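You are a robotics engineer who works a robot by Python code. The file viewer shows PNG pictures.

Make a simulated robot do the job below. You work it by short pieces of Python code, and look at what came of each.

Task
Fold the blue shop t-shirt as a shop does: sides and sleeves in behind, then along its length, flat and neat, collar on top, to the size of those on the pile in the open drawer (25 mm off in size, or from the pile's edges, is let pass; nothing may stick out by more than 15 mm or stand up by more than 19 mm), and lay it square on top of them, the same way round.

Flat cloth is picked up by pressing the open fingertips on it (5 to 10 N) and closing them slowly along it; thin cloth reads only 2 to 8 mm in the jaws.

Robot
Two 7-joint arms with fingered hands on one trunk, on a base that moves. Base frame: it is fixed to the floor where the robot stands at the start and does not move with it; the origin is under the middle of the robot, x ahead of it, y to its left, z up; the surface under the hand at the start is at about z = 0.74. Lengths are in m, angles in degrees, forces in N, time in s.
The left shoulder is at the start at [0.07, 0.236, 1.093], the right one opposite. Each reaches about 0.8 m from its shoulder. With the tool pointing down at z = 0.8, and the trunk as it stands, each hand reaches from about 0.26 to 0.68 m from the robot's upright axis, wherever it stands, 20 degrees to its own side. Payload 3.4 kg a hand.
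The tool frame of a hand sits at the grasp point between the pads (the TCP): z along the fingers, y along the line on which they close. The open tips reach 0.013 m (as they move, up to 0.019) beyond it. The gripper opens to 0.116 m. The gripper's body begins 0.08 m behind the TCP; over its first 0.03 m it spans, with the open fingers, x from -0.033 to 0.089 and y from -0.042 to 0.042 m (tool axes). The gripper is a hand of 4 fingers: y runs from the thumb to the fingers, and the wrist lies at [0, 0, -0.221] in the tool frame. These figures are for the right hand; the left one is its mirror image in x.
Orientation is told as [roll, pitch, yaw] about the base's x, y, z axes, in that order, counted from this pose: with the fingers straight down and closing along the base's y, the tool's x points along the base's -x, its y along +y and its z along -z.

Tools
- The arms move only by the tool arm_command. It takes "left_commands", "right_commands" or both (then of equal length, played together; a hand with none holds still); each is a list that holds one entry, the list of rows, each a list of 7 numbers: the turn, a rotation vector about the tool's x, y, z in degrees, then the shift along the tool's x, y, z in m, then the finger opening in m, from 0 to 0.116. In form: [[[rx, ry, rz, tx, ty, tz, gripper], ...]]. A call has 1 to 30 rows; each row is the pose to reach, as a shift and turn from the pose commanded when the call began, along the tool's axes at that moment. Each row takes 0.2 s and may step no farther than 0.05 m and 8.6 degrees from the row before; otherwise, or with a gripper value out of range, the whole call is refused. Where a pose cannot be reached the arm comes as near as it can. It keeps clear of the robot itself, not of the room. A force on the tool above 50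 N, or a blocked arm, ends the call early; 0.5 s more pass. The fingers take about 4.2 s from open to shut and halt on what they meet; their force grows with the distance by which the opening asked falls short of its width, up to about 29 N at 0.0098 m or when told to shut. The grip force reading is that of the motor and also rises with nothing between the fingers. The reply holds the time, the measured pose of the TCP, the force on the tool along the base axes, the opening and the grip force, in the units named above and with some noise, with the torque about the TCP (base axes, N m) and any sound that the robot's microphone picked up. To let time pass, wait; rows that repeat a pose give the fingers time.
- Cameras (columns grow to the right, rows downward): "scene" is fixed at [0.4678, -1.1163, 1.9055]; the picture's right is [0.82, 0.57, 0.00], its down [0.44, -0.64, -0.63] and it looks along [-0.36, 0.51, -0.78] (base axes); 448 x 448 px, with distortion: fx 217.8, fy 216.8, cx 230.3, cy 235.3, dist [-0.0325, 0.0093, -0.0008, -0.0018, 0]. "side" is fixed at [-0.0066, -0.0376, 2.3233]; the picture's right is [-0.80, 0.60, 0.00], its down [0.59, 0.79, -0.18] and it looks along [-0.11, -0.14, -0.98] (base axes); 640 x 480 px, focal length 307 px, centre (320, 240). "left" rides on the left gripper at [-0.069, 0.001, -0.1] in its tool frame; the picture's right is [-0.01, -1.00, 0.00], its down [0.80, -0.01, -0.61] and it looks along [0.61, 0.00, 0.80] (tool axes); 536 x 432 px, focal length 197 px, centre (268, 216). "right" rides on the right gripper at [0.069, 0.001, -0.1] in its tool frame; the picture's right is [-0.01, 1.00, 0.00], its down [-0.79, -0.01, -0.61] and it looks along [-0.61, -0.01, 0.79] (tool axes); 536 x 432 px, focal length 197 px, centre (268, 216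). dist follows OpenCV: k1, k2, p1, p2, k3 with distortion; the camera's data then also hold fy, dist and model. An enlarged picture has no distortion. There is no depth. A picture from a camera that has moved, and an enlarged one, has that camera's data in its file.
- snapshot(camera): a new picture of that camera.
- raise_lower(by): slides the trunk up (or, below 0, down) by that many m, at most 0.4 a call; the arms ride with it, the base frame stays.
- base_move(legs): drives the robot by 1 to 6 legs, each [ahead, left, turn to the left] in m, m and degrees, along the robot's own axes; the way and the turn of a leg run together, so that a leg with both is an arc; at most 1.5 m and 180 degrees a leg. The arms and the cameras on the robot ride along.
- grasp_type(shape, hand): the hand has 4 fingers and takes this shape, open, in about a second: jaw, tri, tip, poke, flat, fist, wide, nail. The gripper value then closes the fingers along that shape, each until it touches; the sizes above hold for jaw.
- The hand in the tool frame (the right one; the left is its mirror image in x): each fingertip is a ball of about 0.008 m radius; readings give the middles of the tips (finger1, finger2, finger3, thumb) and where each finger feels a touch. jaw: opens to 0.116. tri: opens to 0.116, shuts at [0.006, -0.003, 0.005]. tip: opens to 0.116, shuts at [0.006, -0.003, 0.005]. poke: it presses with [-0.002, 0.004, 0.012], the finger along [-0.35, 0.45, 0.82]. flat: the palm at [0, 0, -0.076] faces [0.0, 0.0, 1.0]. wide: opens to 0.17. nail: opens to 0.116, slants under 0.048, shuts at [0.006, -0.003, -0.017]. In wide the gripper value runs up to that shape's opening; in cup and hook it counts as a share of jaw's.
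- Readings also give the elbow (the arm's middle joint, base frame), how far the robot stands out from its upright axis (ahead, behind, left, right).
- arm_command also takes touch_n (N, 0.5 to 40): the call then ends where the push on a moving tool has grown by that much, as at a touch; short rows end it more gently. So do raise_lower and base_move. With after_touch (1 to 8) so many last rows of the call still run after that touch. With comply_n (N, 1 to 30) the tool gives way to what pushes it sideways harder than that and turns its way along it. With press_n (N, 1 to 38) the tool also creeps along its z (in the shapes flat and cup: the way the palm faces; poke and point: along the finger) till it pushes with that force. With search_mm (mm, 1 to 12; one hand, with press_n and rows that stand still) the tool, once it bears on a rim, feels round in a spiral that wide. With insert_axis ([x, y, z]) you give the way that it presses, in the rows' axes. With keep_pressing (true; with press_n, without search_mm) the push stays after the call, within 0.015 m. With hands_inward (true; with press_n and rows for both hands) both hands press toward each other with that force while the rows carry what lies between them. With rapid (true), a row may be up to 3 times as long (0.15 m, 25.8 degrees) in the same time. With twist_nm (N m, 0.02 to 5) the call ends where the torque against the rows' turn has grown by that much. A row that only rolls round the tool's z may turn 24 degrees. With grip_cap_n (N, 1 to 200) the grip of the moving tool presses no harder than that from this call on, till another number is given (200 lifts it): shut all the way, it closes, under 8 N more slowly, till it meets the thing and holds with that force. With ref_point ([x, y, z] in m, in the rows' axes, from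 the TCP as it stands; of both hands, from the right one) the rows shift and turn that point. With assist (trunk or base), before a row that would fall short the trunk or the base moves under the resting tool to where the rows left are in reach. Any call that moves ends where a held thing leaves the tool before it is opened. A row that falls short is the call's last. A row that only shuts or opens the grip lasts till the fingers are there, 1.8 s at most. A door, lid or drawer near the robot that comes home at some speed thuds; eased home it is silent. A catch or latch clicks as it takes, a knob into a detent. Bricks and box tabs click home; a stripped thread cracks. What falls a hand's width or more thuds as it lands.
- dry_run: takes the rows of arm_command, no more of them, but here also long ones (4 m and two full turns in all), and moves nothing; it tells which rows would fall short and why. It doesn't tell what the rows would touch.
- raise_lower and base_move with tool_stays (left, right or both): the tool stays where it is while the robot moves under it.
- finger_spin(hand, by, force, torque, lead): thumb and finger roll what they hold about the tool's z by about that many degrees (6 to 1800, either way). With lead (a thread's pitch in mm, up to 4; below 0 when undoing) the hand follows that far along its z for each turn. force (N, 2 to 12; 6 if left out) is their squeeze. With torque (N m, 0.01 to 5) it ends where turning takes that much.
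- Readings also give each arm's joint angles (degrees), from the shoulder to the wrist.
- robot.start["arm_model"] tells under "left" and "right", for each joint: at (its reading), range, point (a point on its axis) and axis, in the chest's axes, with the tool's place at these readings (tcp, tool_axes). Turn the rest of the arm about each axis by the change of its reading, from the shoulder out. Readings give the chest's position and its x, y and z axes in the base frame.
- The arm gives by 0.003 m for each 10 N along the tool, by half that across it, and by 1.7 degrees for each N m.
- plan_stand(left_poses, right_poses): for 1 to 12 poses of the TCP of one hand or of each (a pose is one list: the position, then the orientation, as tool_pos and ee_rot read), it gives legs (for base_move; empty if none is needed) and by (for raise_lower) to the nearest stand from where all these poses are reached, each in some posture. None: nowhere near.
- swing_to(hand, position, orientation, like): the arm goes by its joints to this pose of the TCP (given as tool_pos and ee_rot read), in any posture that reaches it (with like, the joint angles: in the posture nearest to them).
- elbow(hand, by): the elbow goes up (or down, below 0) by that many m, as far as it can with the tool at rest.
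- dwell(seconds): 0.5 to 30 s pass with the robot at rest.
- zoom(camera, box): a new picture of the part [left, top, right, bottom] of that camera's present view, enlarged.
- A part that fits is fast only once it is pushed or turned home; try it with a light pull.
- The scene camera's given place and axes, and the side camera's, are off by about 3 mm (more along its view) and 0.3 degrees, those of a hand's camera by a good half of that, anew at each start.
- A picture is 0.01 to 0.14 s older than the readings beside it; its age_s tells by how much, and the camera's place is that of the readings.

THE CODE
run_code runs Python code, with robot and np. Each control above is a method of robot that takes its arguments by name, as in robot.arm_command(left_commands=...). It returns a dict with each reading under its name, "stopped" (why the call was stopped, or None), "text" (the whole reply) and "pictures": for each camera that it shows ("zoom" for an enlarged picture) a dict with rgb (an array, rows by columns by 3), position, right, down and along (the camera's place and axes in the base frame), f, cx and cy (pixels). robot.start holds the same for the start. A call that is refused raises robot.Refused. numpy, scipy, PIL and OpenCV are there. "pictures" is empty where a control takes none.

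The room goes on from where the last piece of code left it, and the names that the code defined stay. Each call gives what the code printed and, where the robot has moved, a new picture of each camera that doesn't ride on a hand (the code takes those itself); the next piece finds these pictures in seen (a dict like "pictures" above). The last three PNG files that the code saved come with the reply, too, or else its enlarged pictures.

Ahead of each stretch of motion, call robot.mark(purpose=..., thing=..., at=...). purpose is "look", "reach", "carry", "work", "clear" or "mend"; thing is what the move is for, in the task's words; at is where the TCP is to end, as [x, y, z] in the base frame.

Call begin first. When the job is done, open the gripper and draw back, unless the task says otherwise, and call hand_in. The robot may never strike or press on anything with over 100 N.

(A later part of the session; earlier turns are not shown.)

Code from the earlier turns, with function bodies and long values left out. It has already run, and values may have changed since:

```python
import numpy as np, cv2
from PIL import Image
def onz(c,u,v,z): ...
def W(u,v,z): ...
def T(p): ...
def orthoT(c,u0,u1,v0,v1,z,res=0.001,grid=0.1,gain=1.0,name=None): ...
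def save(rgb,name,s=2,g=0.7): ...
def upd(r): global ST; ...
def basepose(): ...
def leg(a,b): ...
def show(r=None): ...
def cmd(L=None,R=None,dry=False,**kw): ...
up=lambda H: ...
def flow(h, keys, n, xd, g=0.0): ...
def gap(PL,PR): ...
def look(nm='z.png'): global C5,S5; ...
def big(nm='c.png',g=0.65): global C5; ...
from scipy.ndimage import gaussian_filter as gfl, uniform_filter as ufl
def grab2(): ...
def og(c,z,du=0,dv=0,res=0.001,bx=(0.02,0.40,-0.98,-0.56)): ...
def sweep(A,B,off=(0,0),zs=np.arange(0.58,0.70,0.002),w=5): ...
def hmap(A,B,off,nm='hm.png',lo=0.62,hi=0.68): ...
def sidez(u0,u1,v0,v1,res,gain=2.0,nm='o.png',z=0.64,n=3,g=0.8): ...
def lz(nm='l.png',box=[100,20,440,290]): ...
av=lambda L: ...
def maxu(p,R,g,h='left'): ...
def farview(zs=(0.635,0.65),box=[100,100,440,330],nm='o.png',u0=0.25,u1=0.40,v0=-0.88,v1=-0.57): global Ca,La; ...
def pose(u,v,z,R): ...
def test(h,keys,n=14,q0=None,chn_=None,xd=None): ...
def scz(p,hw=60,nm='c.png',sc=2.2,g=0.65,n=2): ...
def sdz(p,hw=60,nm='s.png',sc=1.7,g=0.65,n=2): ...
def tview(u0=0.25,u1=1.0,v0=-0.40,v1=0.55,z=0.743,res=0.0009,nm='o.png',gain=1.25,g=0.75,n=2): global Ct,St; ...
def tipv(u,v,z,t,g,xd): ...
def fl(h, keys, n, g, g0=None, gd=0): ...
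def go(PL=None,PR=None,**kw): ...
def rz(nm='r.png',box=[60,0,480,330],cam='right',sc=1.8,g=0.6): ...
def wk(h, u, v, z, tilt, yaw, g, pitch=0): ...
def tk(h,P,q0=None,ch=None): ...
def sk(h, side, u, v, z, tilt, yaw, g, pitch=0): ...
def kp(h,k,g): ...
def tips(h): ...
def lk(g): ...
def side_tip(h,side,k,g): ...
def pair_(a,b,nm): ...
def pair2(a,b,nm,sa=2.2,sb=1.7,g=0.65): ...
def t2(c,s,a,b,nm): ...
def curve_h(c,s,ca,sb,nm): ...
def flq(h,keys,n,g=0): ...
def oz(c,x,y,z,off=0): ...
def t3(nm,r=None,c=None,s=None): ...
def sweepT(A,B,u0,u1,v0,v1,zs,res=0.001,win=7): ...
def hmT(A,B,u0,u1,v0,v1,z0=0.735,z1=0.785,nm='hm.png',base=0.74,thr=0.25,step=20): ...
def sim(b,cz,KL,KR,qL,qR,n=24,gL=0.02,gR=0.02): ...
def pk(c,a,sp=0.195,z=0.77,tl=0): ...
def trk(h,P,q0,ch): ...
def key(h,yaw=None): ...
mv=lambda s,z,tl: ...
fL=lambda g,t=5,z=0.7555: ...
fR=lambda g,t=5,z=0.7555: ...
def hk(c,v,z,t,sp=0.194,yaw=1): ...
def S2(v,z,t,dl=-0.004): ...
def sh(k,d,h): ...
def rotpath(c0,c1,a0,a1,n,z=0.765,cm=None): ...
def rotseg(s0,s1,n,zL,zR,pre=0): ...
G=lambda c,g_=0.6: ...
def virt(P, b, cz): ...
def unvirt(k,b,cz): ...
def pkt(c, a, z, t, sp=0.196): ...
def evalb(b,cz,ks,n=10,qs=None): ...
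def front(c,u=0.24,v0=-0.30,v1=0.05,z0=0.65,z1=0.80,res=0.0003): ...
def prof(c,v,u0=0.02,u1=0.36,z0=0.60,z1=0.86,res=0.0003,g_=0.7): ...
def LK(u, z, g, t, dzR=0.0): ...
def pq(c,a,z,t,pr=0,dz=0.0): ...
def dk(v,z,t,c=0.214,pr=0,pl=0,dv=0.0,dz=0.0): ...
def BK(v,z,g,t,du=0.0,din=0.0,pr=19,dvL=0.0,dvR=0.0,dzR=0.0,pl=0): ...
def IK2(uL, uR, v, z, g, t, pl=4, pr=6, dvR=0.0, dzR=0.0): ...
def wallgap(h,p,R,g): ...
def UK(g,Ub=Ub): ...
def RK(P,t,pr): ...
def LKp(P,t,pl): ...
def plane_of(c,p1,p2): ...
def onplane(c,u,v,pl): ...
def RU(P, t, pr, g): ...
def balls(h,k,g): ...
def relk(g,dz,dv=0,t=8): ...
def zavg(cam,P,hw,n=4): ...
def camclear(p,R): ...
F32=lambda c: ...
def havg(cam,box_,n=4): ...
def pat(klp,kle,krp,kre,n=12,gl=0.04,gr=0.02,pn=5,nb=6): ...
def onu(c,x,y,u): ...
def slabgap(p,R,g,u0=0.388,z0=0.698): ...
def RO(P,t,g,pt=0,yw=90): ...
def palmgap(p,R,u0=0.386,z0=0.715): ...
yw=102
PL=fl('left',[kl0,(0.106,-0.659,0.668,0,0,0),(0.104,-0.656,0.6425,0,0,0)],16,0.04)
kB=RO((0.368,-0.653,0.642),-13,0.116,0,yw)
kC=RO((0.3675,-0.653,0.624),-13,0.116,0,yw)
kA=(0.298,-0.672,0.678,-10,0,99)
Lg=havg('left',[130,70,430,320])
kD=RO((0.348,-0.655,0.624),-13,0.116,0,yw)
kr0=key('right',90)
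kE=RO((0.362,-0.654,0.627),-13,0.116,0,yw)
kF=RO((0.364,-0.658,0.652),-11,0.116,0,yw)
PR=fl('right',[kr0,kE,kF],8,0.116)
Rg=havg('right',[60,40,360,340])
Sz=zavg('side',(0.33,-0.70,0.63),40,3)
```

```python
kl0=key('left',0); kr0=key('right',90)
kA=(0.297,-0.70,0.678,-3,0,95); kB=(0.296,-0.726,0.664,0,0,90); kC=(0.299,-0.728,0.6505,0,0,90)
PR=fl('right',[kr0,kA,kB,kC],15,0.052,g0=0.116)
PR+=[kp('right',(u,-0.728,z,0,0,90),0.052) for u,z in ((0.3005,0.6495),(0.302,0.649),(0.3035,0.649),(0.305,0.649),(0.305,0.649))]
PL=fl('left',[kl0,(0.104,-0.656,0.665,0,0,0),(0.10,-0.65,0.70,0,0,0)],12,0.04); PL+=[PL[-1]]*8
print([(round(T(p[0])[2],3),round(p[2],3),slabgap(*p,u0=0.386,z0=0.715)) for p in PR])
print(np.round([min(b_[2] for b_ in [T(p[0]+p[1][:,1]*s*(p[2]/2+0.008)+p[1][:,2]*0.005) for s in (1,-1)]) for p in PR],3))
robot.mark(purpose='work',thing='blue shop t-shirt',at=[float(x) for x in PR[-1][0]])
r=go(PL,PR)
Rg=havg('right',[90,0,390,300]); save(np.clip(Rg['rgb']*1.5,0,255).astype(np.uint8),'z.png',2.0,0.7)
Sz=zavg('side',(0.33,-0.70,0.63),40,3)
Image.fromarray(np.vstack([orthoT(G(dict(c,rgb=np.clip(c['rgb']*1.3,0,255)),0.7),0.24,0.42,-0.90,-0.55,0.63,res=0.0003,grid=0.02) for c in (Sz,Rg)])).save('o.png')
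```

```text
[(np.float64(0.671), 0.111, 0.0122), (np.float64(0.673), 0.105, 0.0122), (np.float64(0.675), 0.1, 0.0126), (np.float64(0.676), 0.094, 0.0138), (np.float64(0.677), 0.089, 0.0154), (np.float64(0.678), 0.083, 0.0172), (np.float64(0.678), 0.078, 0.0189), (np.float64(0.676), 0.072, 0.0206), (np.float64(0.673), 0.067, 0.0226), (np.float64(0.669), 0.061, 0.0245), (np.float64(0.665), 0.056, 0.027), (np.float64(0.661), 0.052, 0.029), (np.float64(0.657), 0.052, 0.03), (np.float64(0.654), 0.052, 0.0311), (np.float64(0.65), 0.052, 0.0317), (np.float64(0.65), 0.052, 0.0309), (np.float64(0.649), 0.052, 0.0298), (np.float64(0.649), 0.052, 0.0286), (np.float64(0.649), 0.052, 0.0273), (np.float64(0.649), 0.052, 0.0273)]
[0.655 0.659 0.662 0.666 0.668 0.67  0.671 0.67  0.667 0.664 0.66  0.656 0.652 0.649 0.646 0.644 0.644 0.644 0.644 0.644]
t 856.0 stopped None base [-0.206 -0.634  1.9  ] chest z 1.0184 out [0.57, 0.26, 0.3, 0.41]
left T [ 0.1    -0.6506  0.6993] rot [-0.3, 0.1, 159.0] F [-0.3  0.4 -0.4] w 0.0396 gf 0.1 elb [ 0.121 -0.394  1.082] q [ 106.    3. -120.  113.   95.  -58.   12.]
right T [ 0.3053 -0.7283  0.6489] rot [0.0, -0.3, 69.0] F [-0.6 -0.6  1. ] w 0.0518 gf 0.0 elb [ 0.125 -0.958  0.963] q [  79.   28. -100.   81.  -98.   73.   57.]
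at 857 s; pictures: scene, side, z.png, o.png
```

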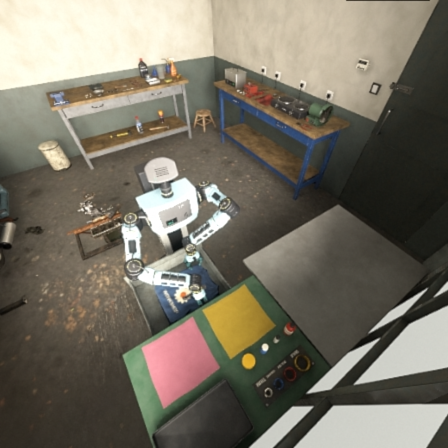

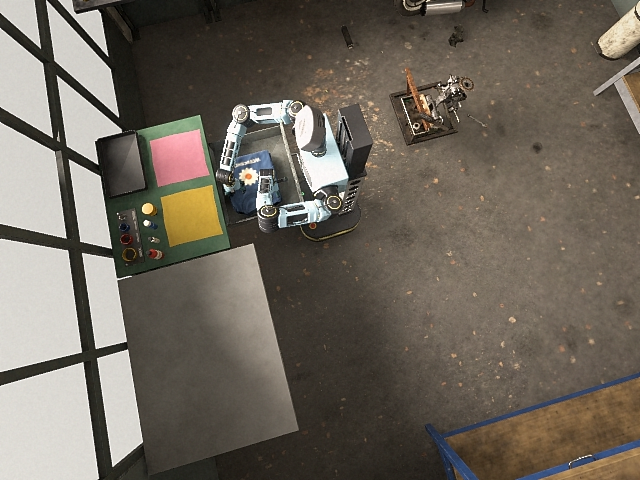

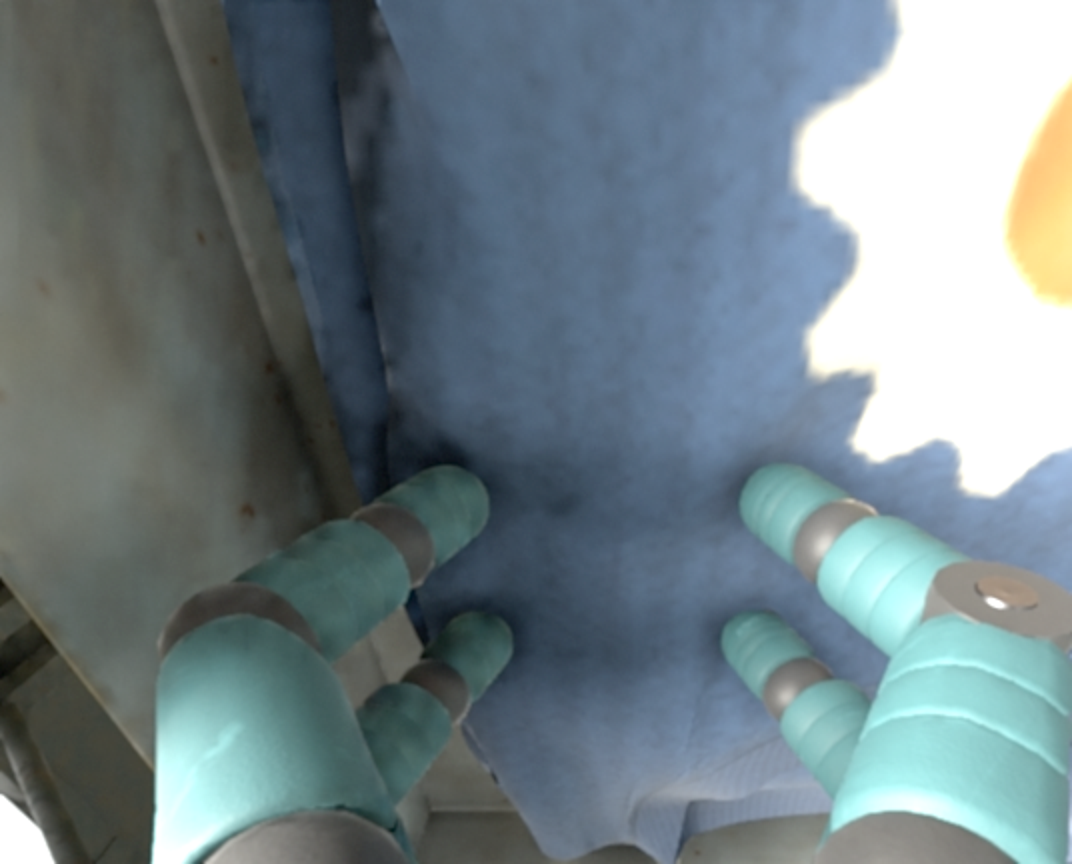

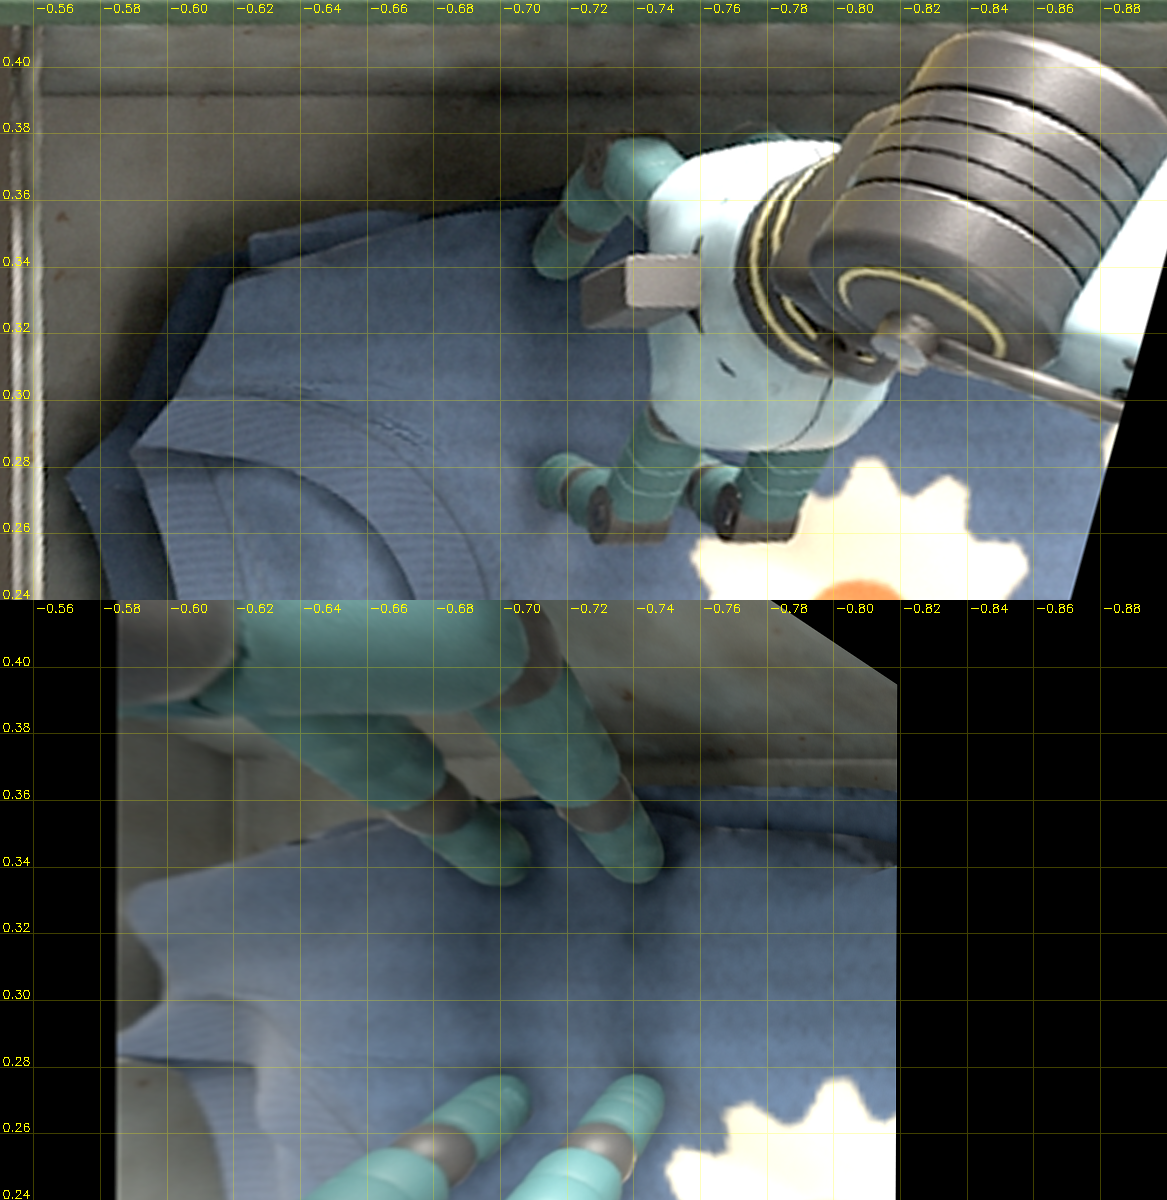

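```python
kl0=key('left',0); kr0=key('right',90)
PR=fl('right',[kr0,(0.305,-0.728,0.675,0,0,90),(0.285,-0.735,0.735,0,0,90),(0.27,-0.75,0.81,0,0,90)],16,0.10,g0=0.052,gd=6)
PL=fl('left',[kl0,(0.10,-0.64,0.75,0,0,0),(0.105,-0.60,0.81,0,0,0)],16,0.10,g0=0.04,gd=3)
print(min(slabgap(*p,u0=0.386,z0=0.715) for p in PR),min(wallgap('left',*p) for p in PL))
tx=cmd(PL,PR,dry=True)['text']; print(tx[:300].split('left fingertips')[0],min(gap(PL,PR)))
if tx.startswith('every row'):
    robot.mark(purpose='clear',thing='blue shop t-shirt',at=[float(x) for x in PR[-1][0]])
    r=go(PL,PR)
    Lq1=havg('left',[100,60,436,330]); Rq1=havg('right',[120,0,500,306]); save(np.hstack([Lq1['rgb'],Rq1['rgb']]).astype(np.uint8),'z.png',1.8,0.65)
    Cg,Sg=grab2()
    Image.fromarray(np.hstack([orthoT(G(c,0.7),0.02,0.40,-0.99,-0.55,0.635,res=0.00055,grid=0.05,gain=1.1) for c in (Cg,Sg)])).save('o.png')
```

```text
0.0167 0.0642
every row is in reach
 0.103
t 863.2 stopped None base [-0.206 -0.634  1.9  ] chest z 1.0186 out [0.54, 0.26, 0.37, 0.45]
left T [ 0.1047 -0.5992  0.81  ] rot [0.3, 0.1, 158.7] F [-0.1  0.5 -0.2] w 0.1013 gf 0.1 elb [ 0.089 -0.311  1.136] q [ 118.   21. -110.  124.  108.  -68.    3.]
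right T [ 0.2698 -0.7489  0.8098] rot [-0.1, 0.3, 68.5] F [ 0.7 -0.7  1.1] w 0.0997 gf 0.0 elb [ 0.106 -1.007  1.035] q [ 94.  39. -93. 101. -87.  90.  64.]
at 863 s; pictures: scene, side, z.png, o.png
```

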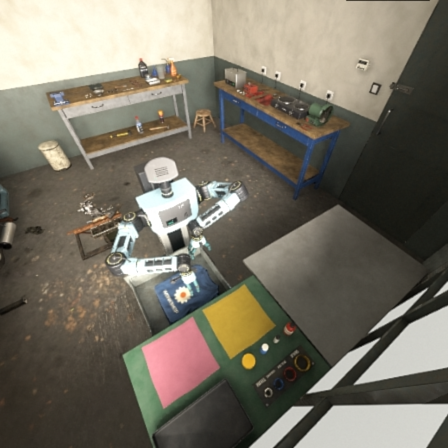

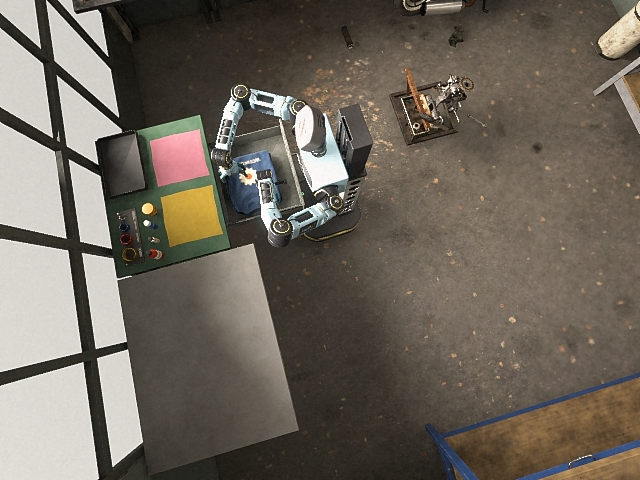

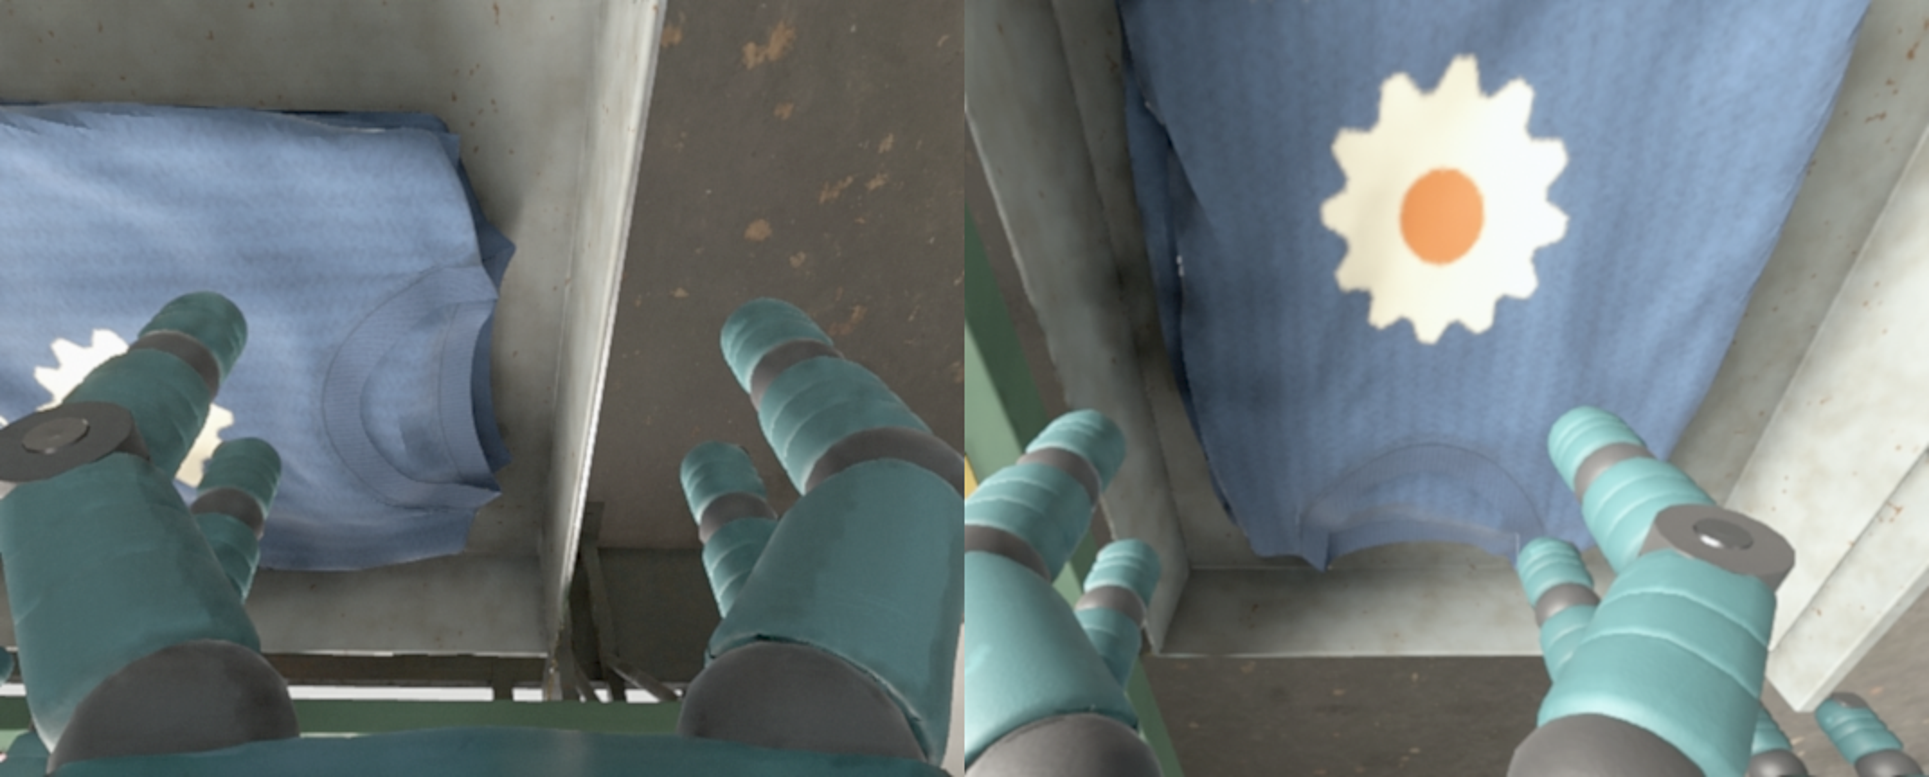

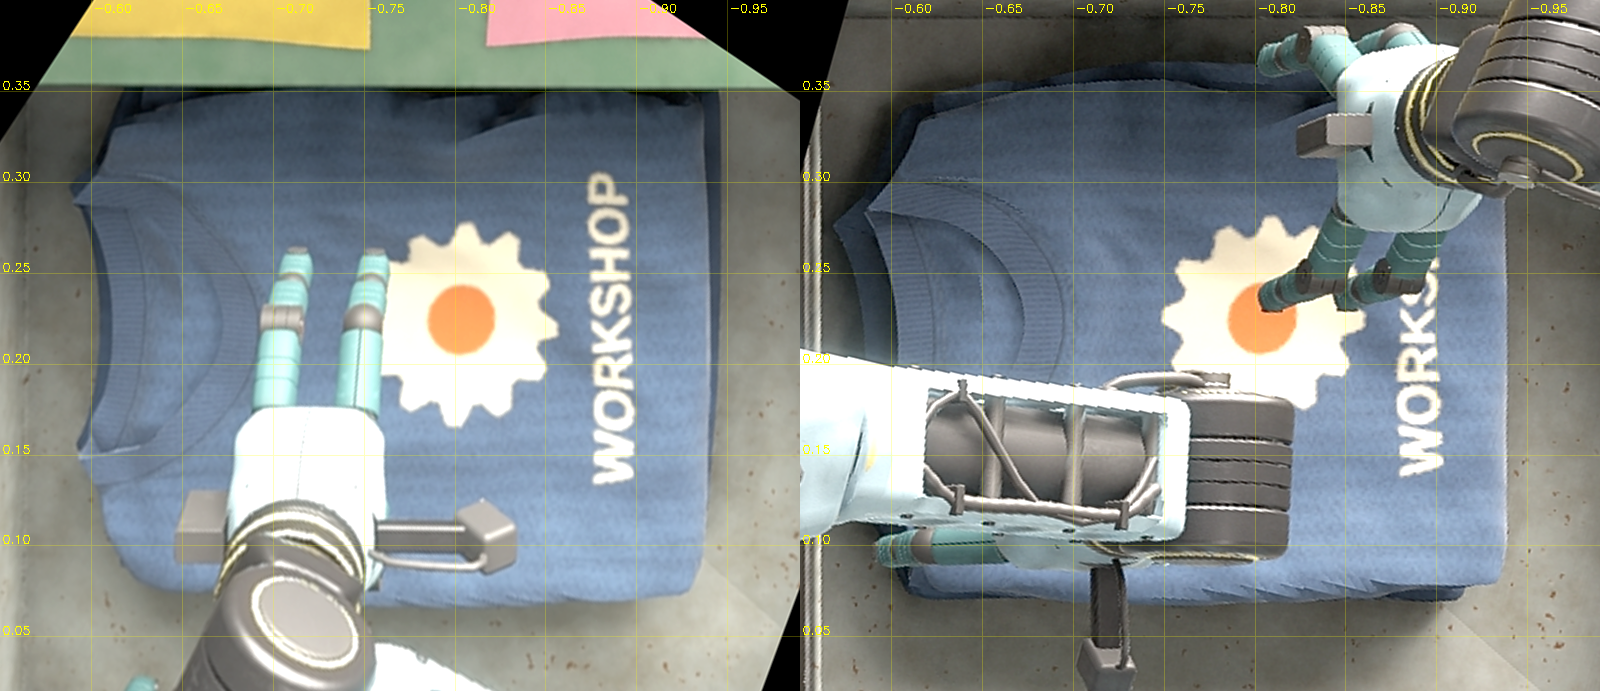

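```python
S0=seen['side']
for p in [(391,96),(409,145),(458,130),(440,82),(485,125)]:
    print(p,np.round(T(onz(S0,*p,0.03)),3))
for p in [(300,225),(320,243),(360,228),(362,210)]:
    print('base',p,np.round(T(onz(S0,*p,0.25)),3))
im=orthoT(S0,-1.5,0.5,-1.6,0.4,0.05,res=0.002,grid=0.2,gain=1.3); Image.fromarray(im).save('o.png')
```

```text
(391, 96) [-0.996 -1.451  0.03 ]
(409, 145) [-1.001 -0.995  0.03 ]
(458, 130) [-1.426 -1.014  0.03 ]
(440, 82) [-1.431 -1.466  0.03 ]
(485, 125) [-1.654 -0.997  0.03 ]
base (300, 225) [ 0.013 -0.538  0.25 ]
base (320, 243) [-0.087 -0.379  0.25 ]
base (360, 228) [-0.382 -0.406  0.25 ]
base (362, 210) [-0.433 -0.526  0.25 ]
at 863 s; pictures: o.png
```

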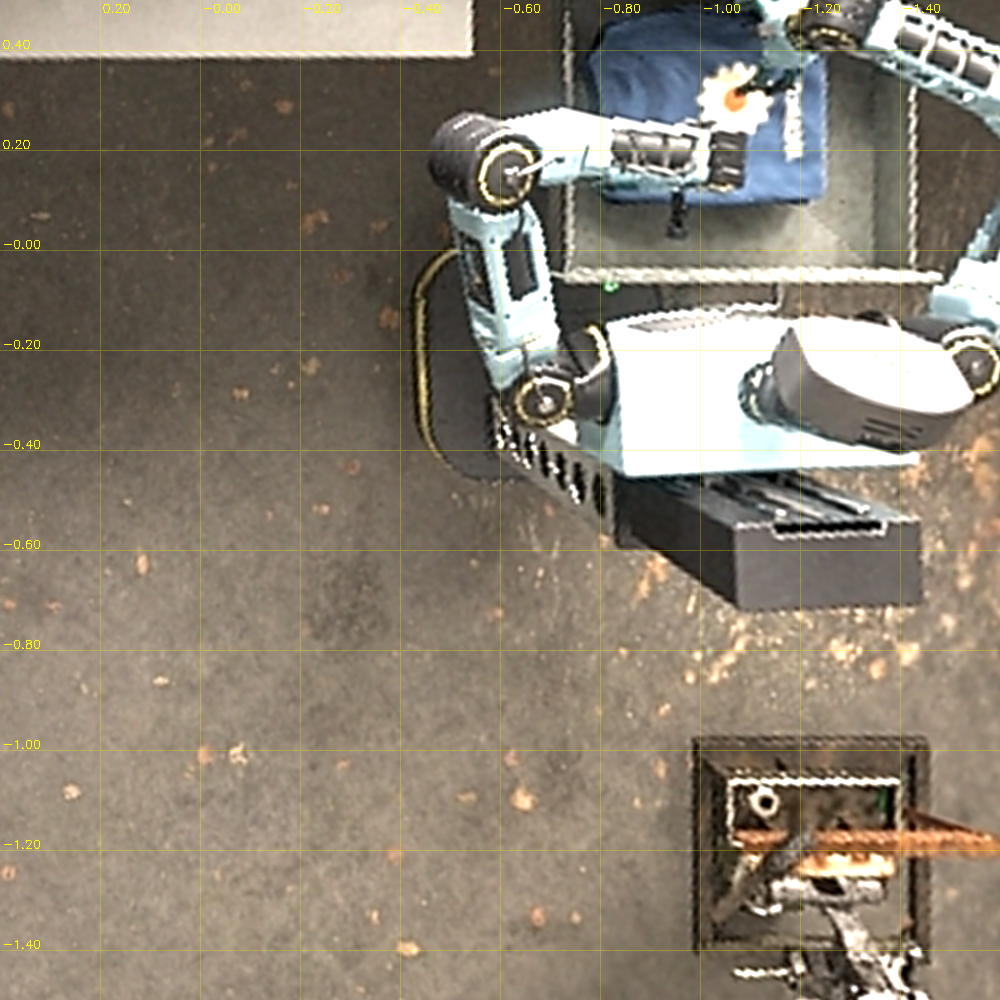

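```python
Lq2=havg('left',[0,60,400,330]); Rq2=havg('right',[120,0,536,330])
def hmulti(pairs,nm='hm.png',lo=0.62,hi=0.67):
    zs=np.arange(0.60,0.68,0.002); acc=0
    for A,B in pairs:
        o_,_=sweep(A,B,(0,0),zs=zs); acc=acc+gfl(np.clip(o_,0,1)**3,(0.7,3,3))
    H=zs[acc.argmax(0)]; q=acc.max(0)
    col=cv2.applyColorMap((np.clip((H-lo)/(hi-lo),0,1)*255).astype(np.uint8),cv2.COLORMAP_TURBO)[...,::-1].copy(); col[q<0.2]=60
    col=cv2.resize(col,None,fx=2,fy=2,interpolation=cv2.INTER_NEAREST)
    for i in range(15,H.shape[0],20):
        for j in range(15,H.shape[1],20):
            if q[i,j]>0.2: cv2.putText(col,'%d'%round((H[i,j]-0.6)*1000),(2*j-9,2*i+4),0,0.45,(255,255,255),1)
    A=pairs[0][0]
    Image.fromarray(np.hstack([col,orthoT(dict(A,rgb=np.asarray(A['rgb']).astype(np.uint8)),0.02,0.40,-0.98,-0.56,0.64,res=0.0005,grid=0.05,gain=1.2)[:col.shape[0],:col.shape[1]]])).save(nm); return H,q
H,q=hmulti([(Cg,Sg),(Lq2,Cg),(Rq2,Sg),(Lq2,Rq2),(Rq2,Cg)])
Image.fromarray(np.hstack([orthoT(G(c,0.7),0.04,0.39,-0.97,-0.55,0.63,res=0.00045,grid=0.02,gain=1.1) for c in (Lq2,Rq2)])).save('o.png')
```

```text
at 863 s; pictures: hm.png, o.png
```

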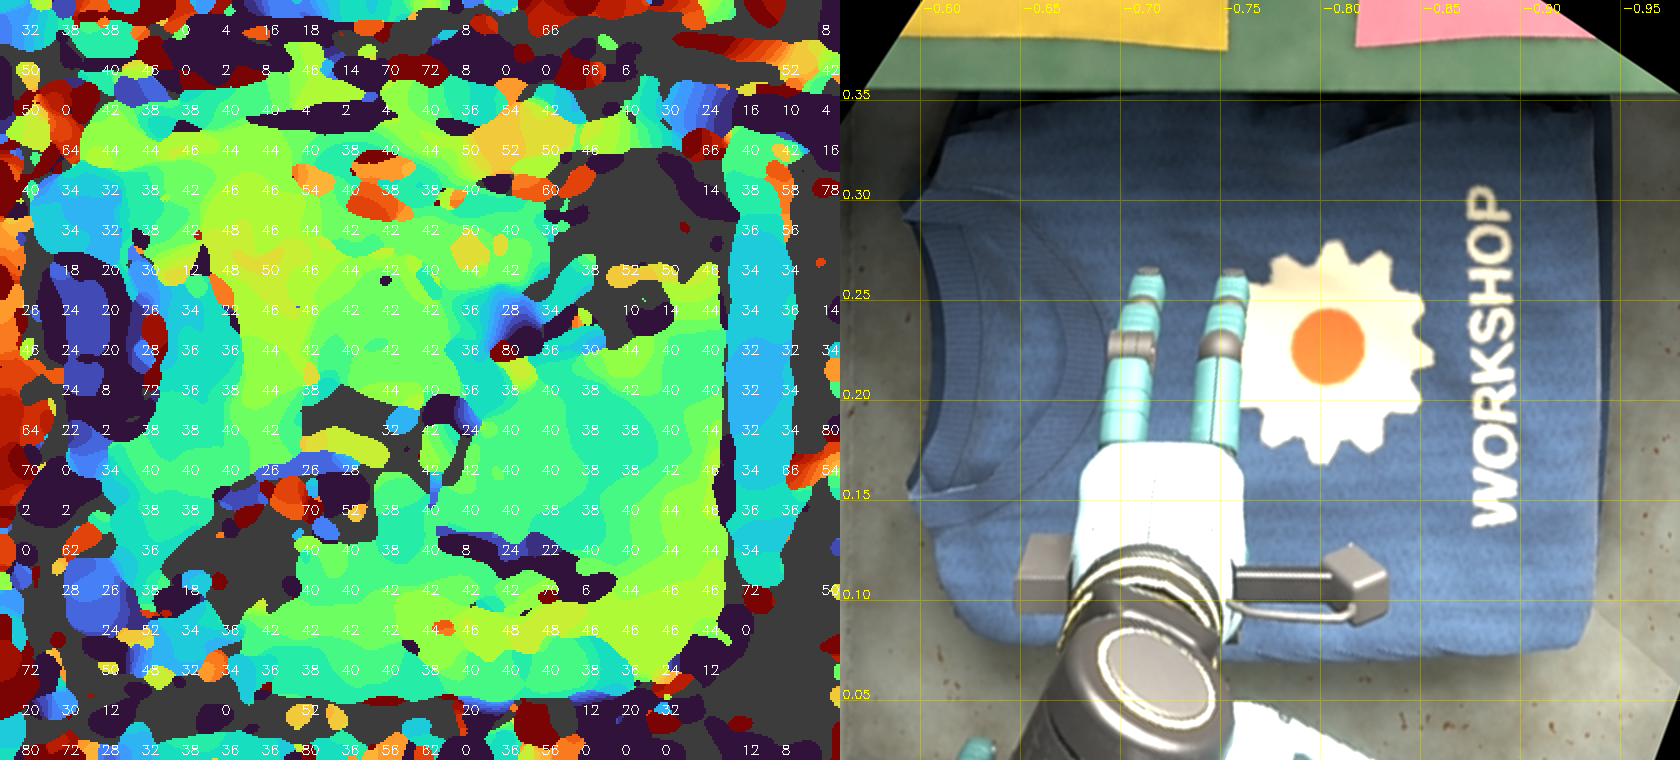

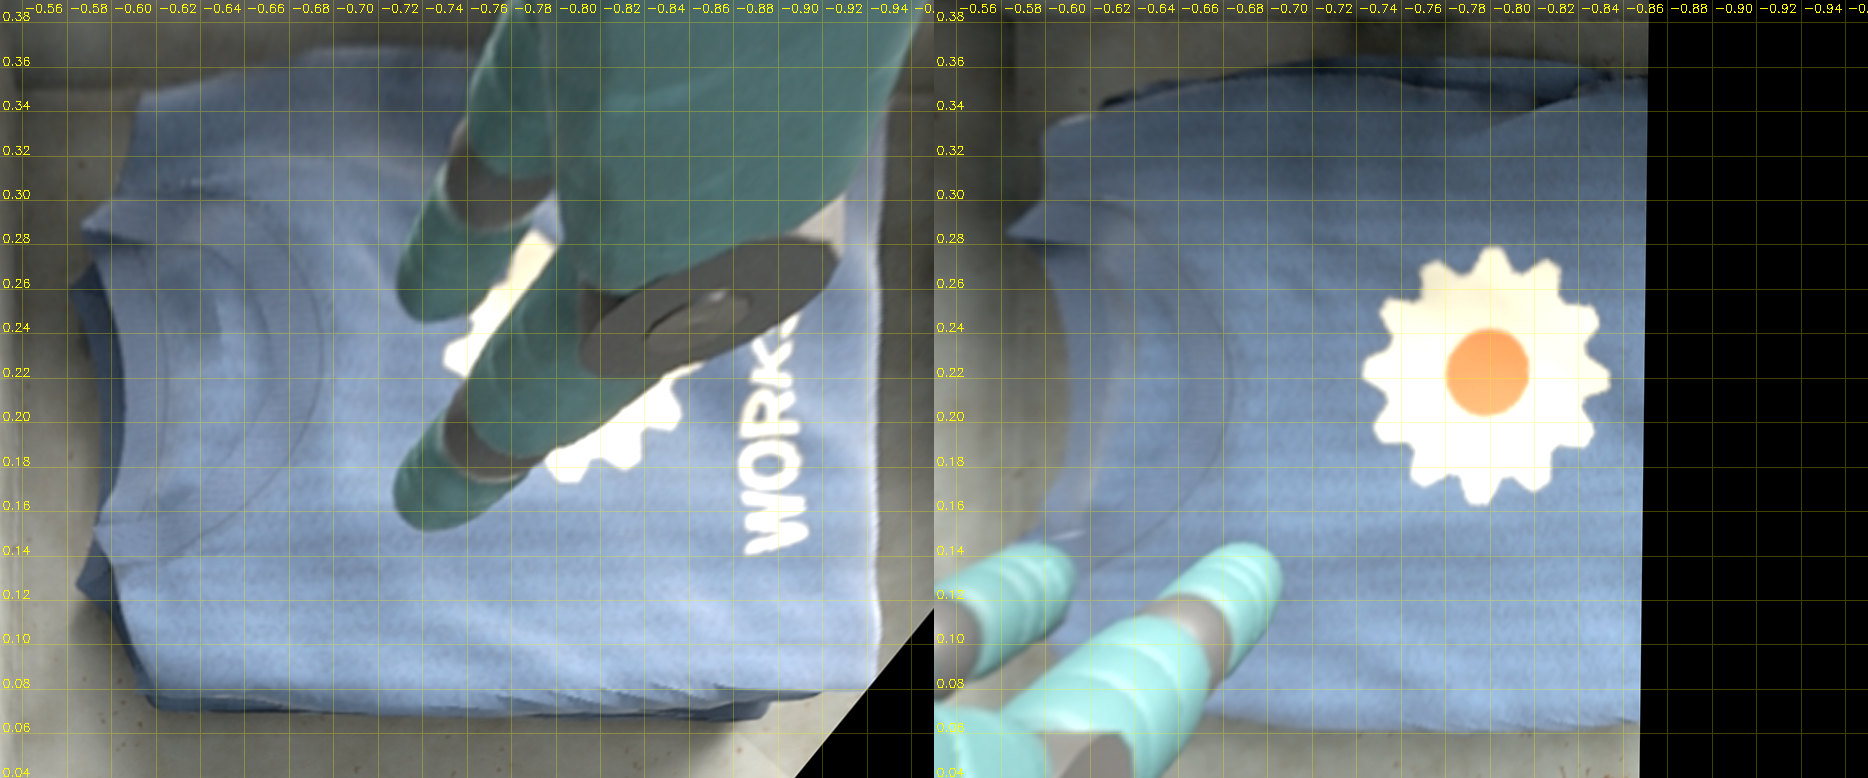

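```python
b3=(-0.53,-0.634,1.9)
robot.mark(purpose='clear',thing='blue shop t-shirt',at=[float(x) for x in W(0.27-0.324,-0.749,0.81)])
r=upd(robot.base_move(legs=[leg(basepose(),b3)])); show()
Cg=zavg('scene',(0.21,-0.77,0.64),40,6); Sg=zavg('side',(0.21,-0.77,0.64),54,6)
Image.fromarray(np.hstack([orthoT(G(c,0.7),0.03,0.39,-0.98,-0.55,0.632,res=0.00046,grid=0.02,gain=1.15) for c in (Cg,Sg)])).save('o.png')
H,q=hmulti([(Cg,Sg)]); big()
```

```text
t 865.7 stopped None base [-0.526 -0.636  2.3  ] chest z 1.0186 out [0.54, 0.26, 0.37, 0.45]
left T [-0.2139 -0.6004  0.8104] rot [0.3, 0.2, 158.8] F [-0.   0.6 -0.1] w 0.1013 gf 0.0 elb [-0.229 -0.313  1.136] q [ 118.   21. -110.  124.  108.  -68.    3.]
right T [-0.0486 -0.7499  0.8103] rot [-0.2, 0.3, 68.6] F [ 0.6 -0.3  0.6] w 0.0997 gf 0.1 elb [-0.211 -1.008  1.035] q [ 94.  39. -93. 101. -87.  90.  64.]
at 866 s; pictures: scene, side, o.png, hm.png, c.png
```

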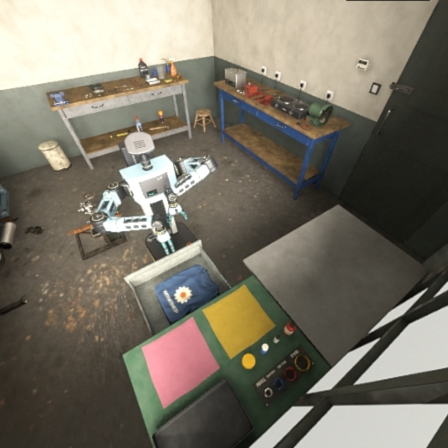

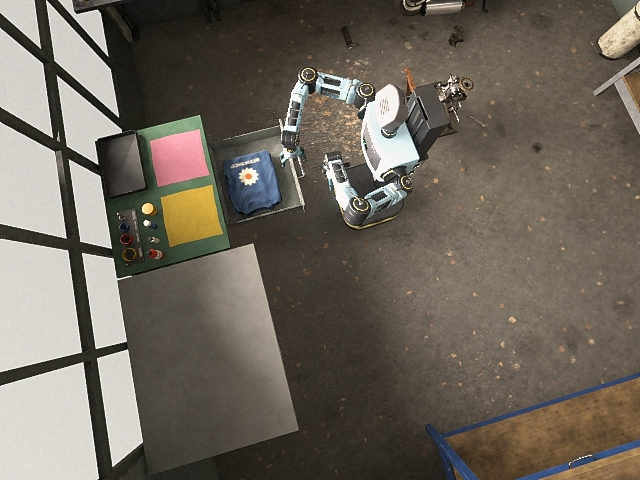

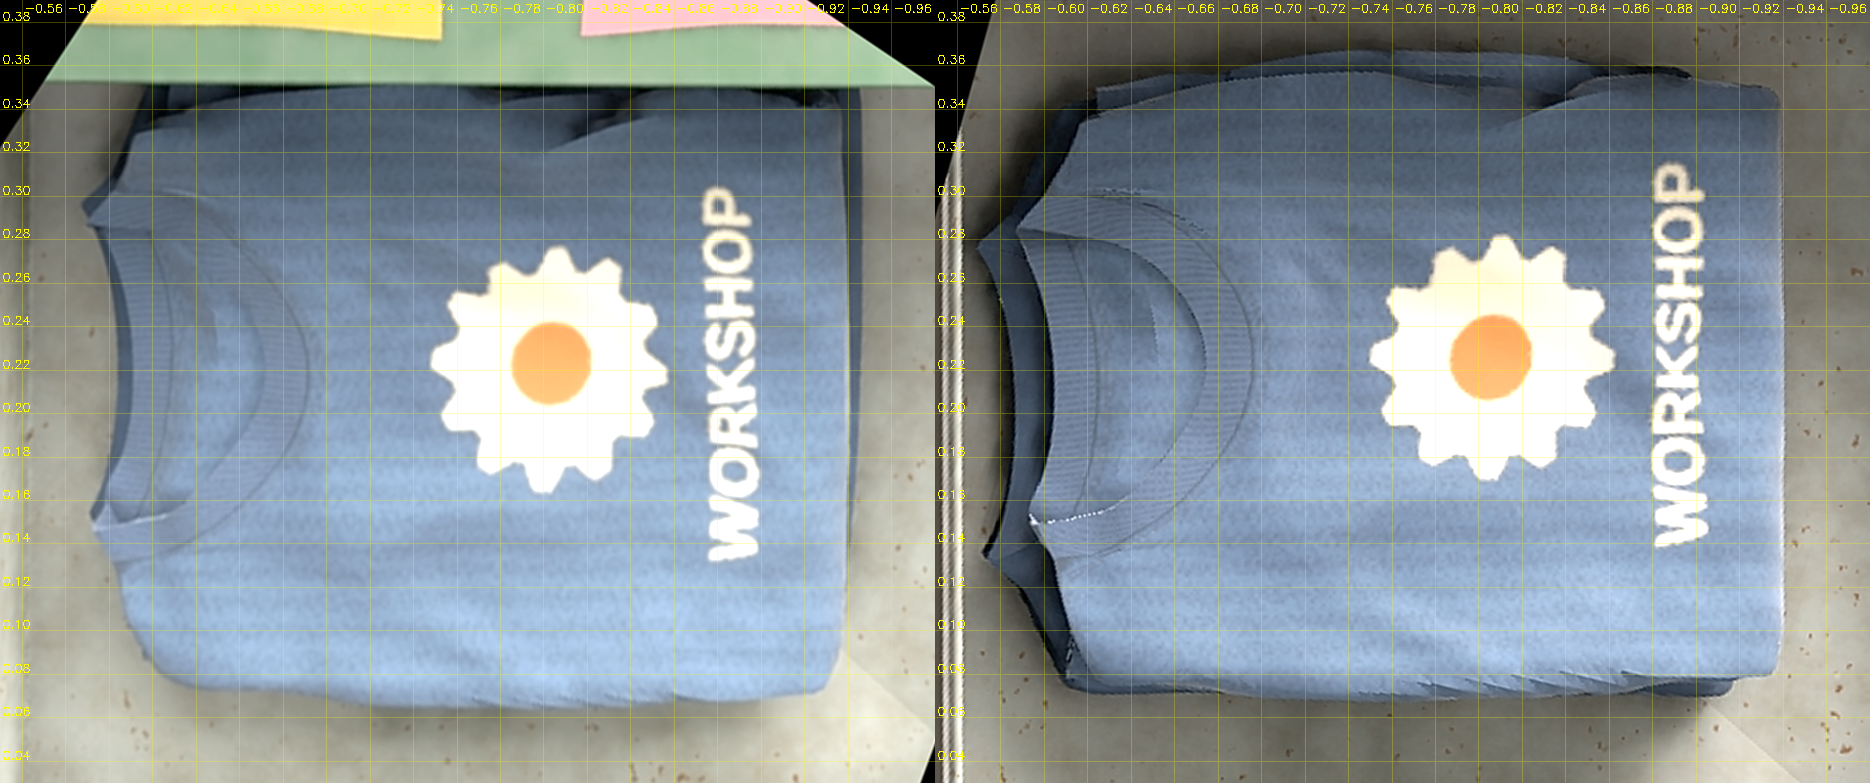

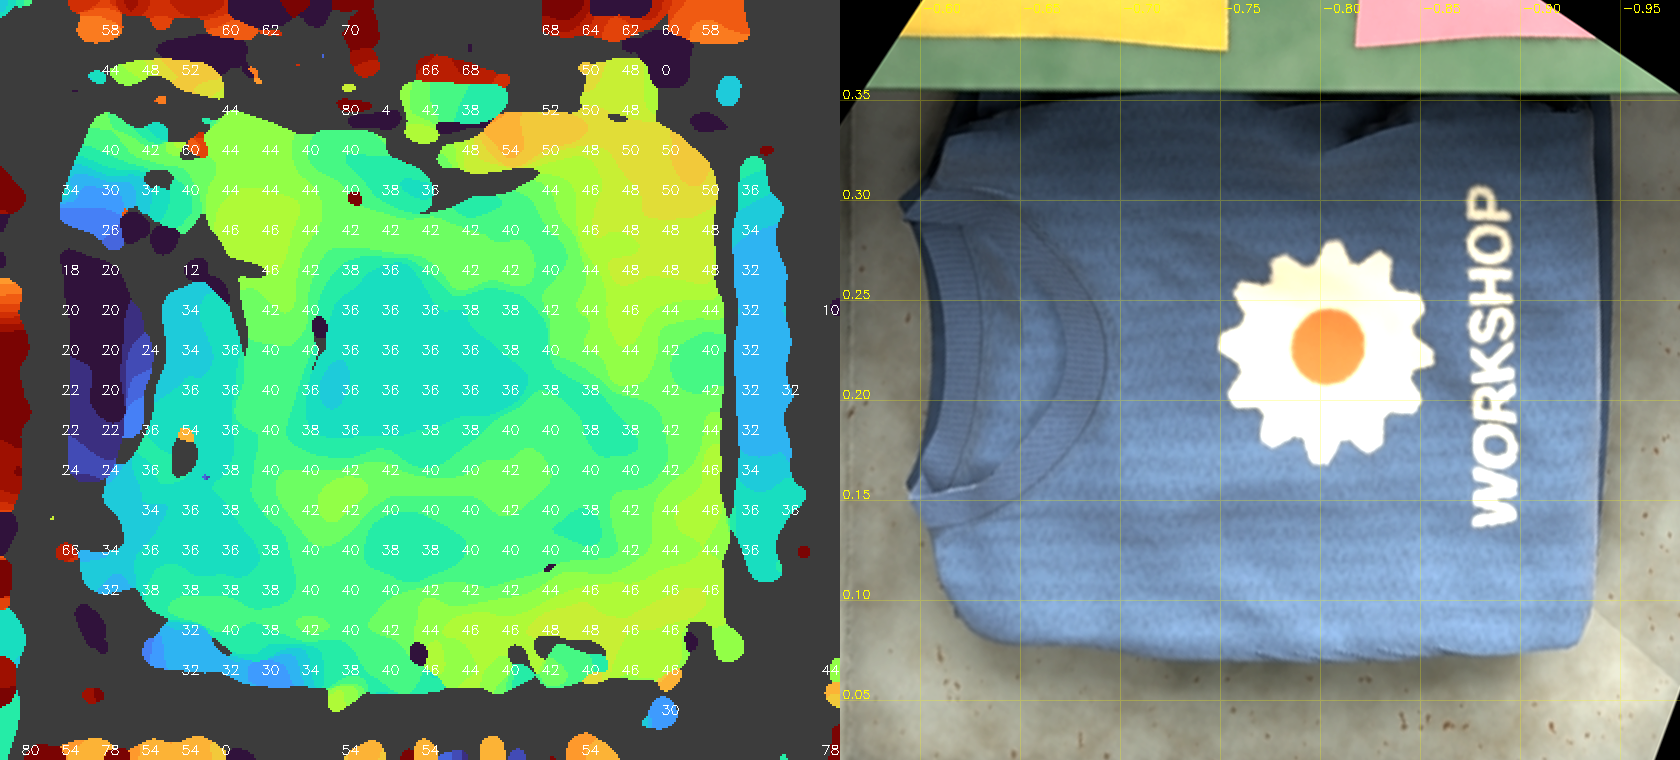

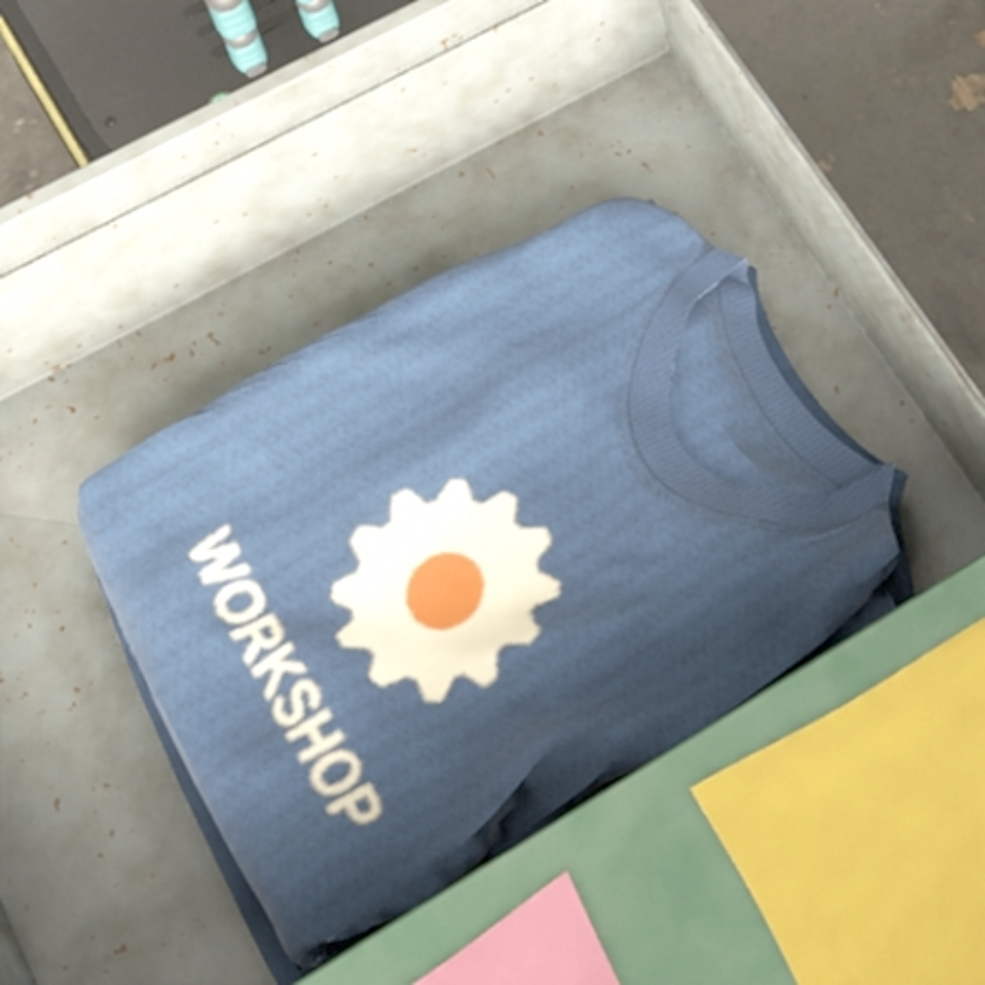

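Request:
hand_in()

```text
Handed in.
```

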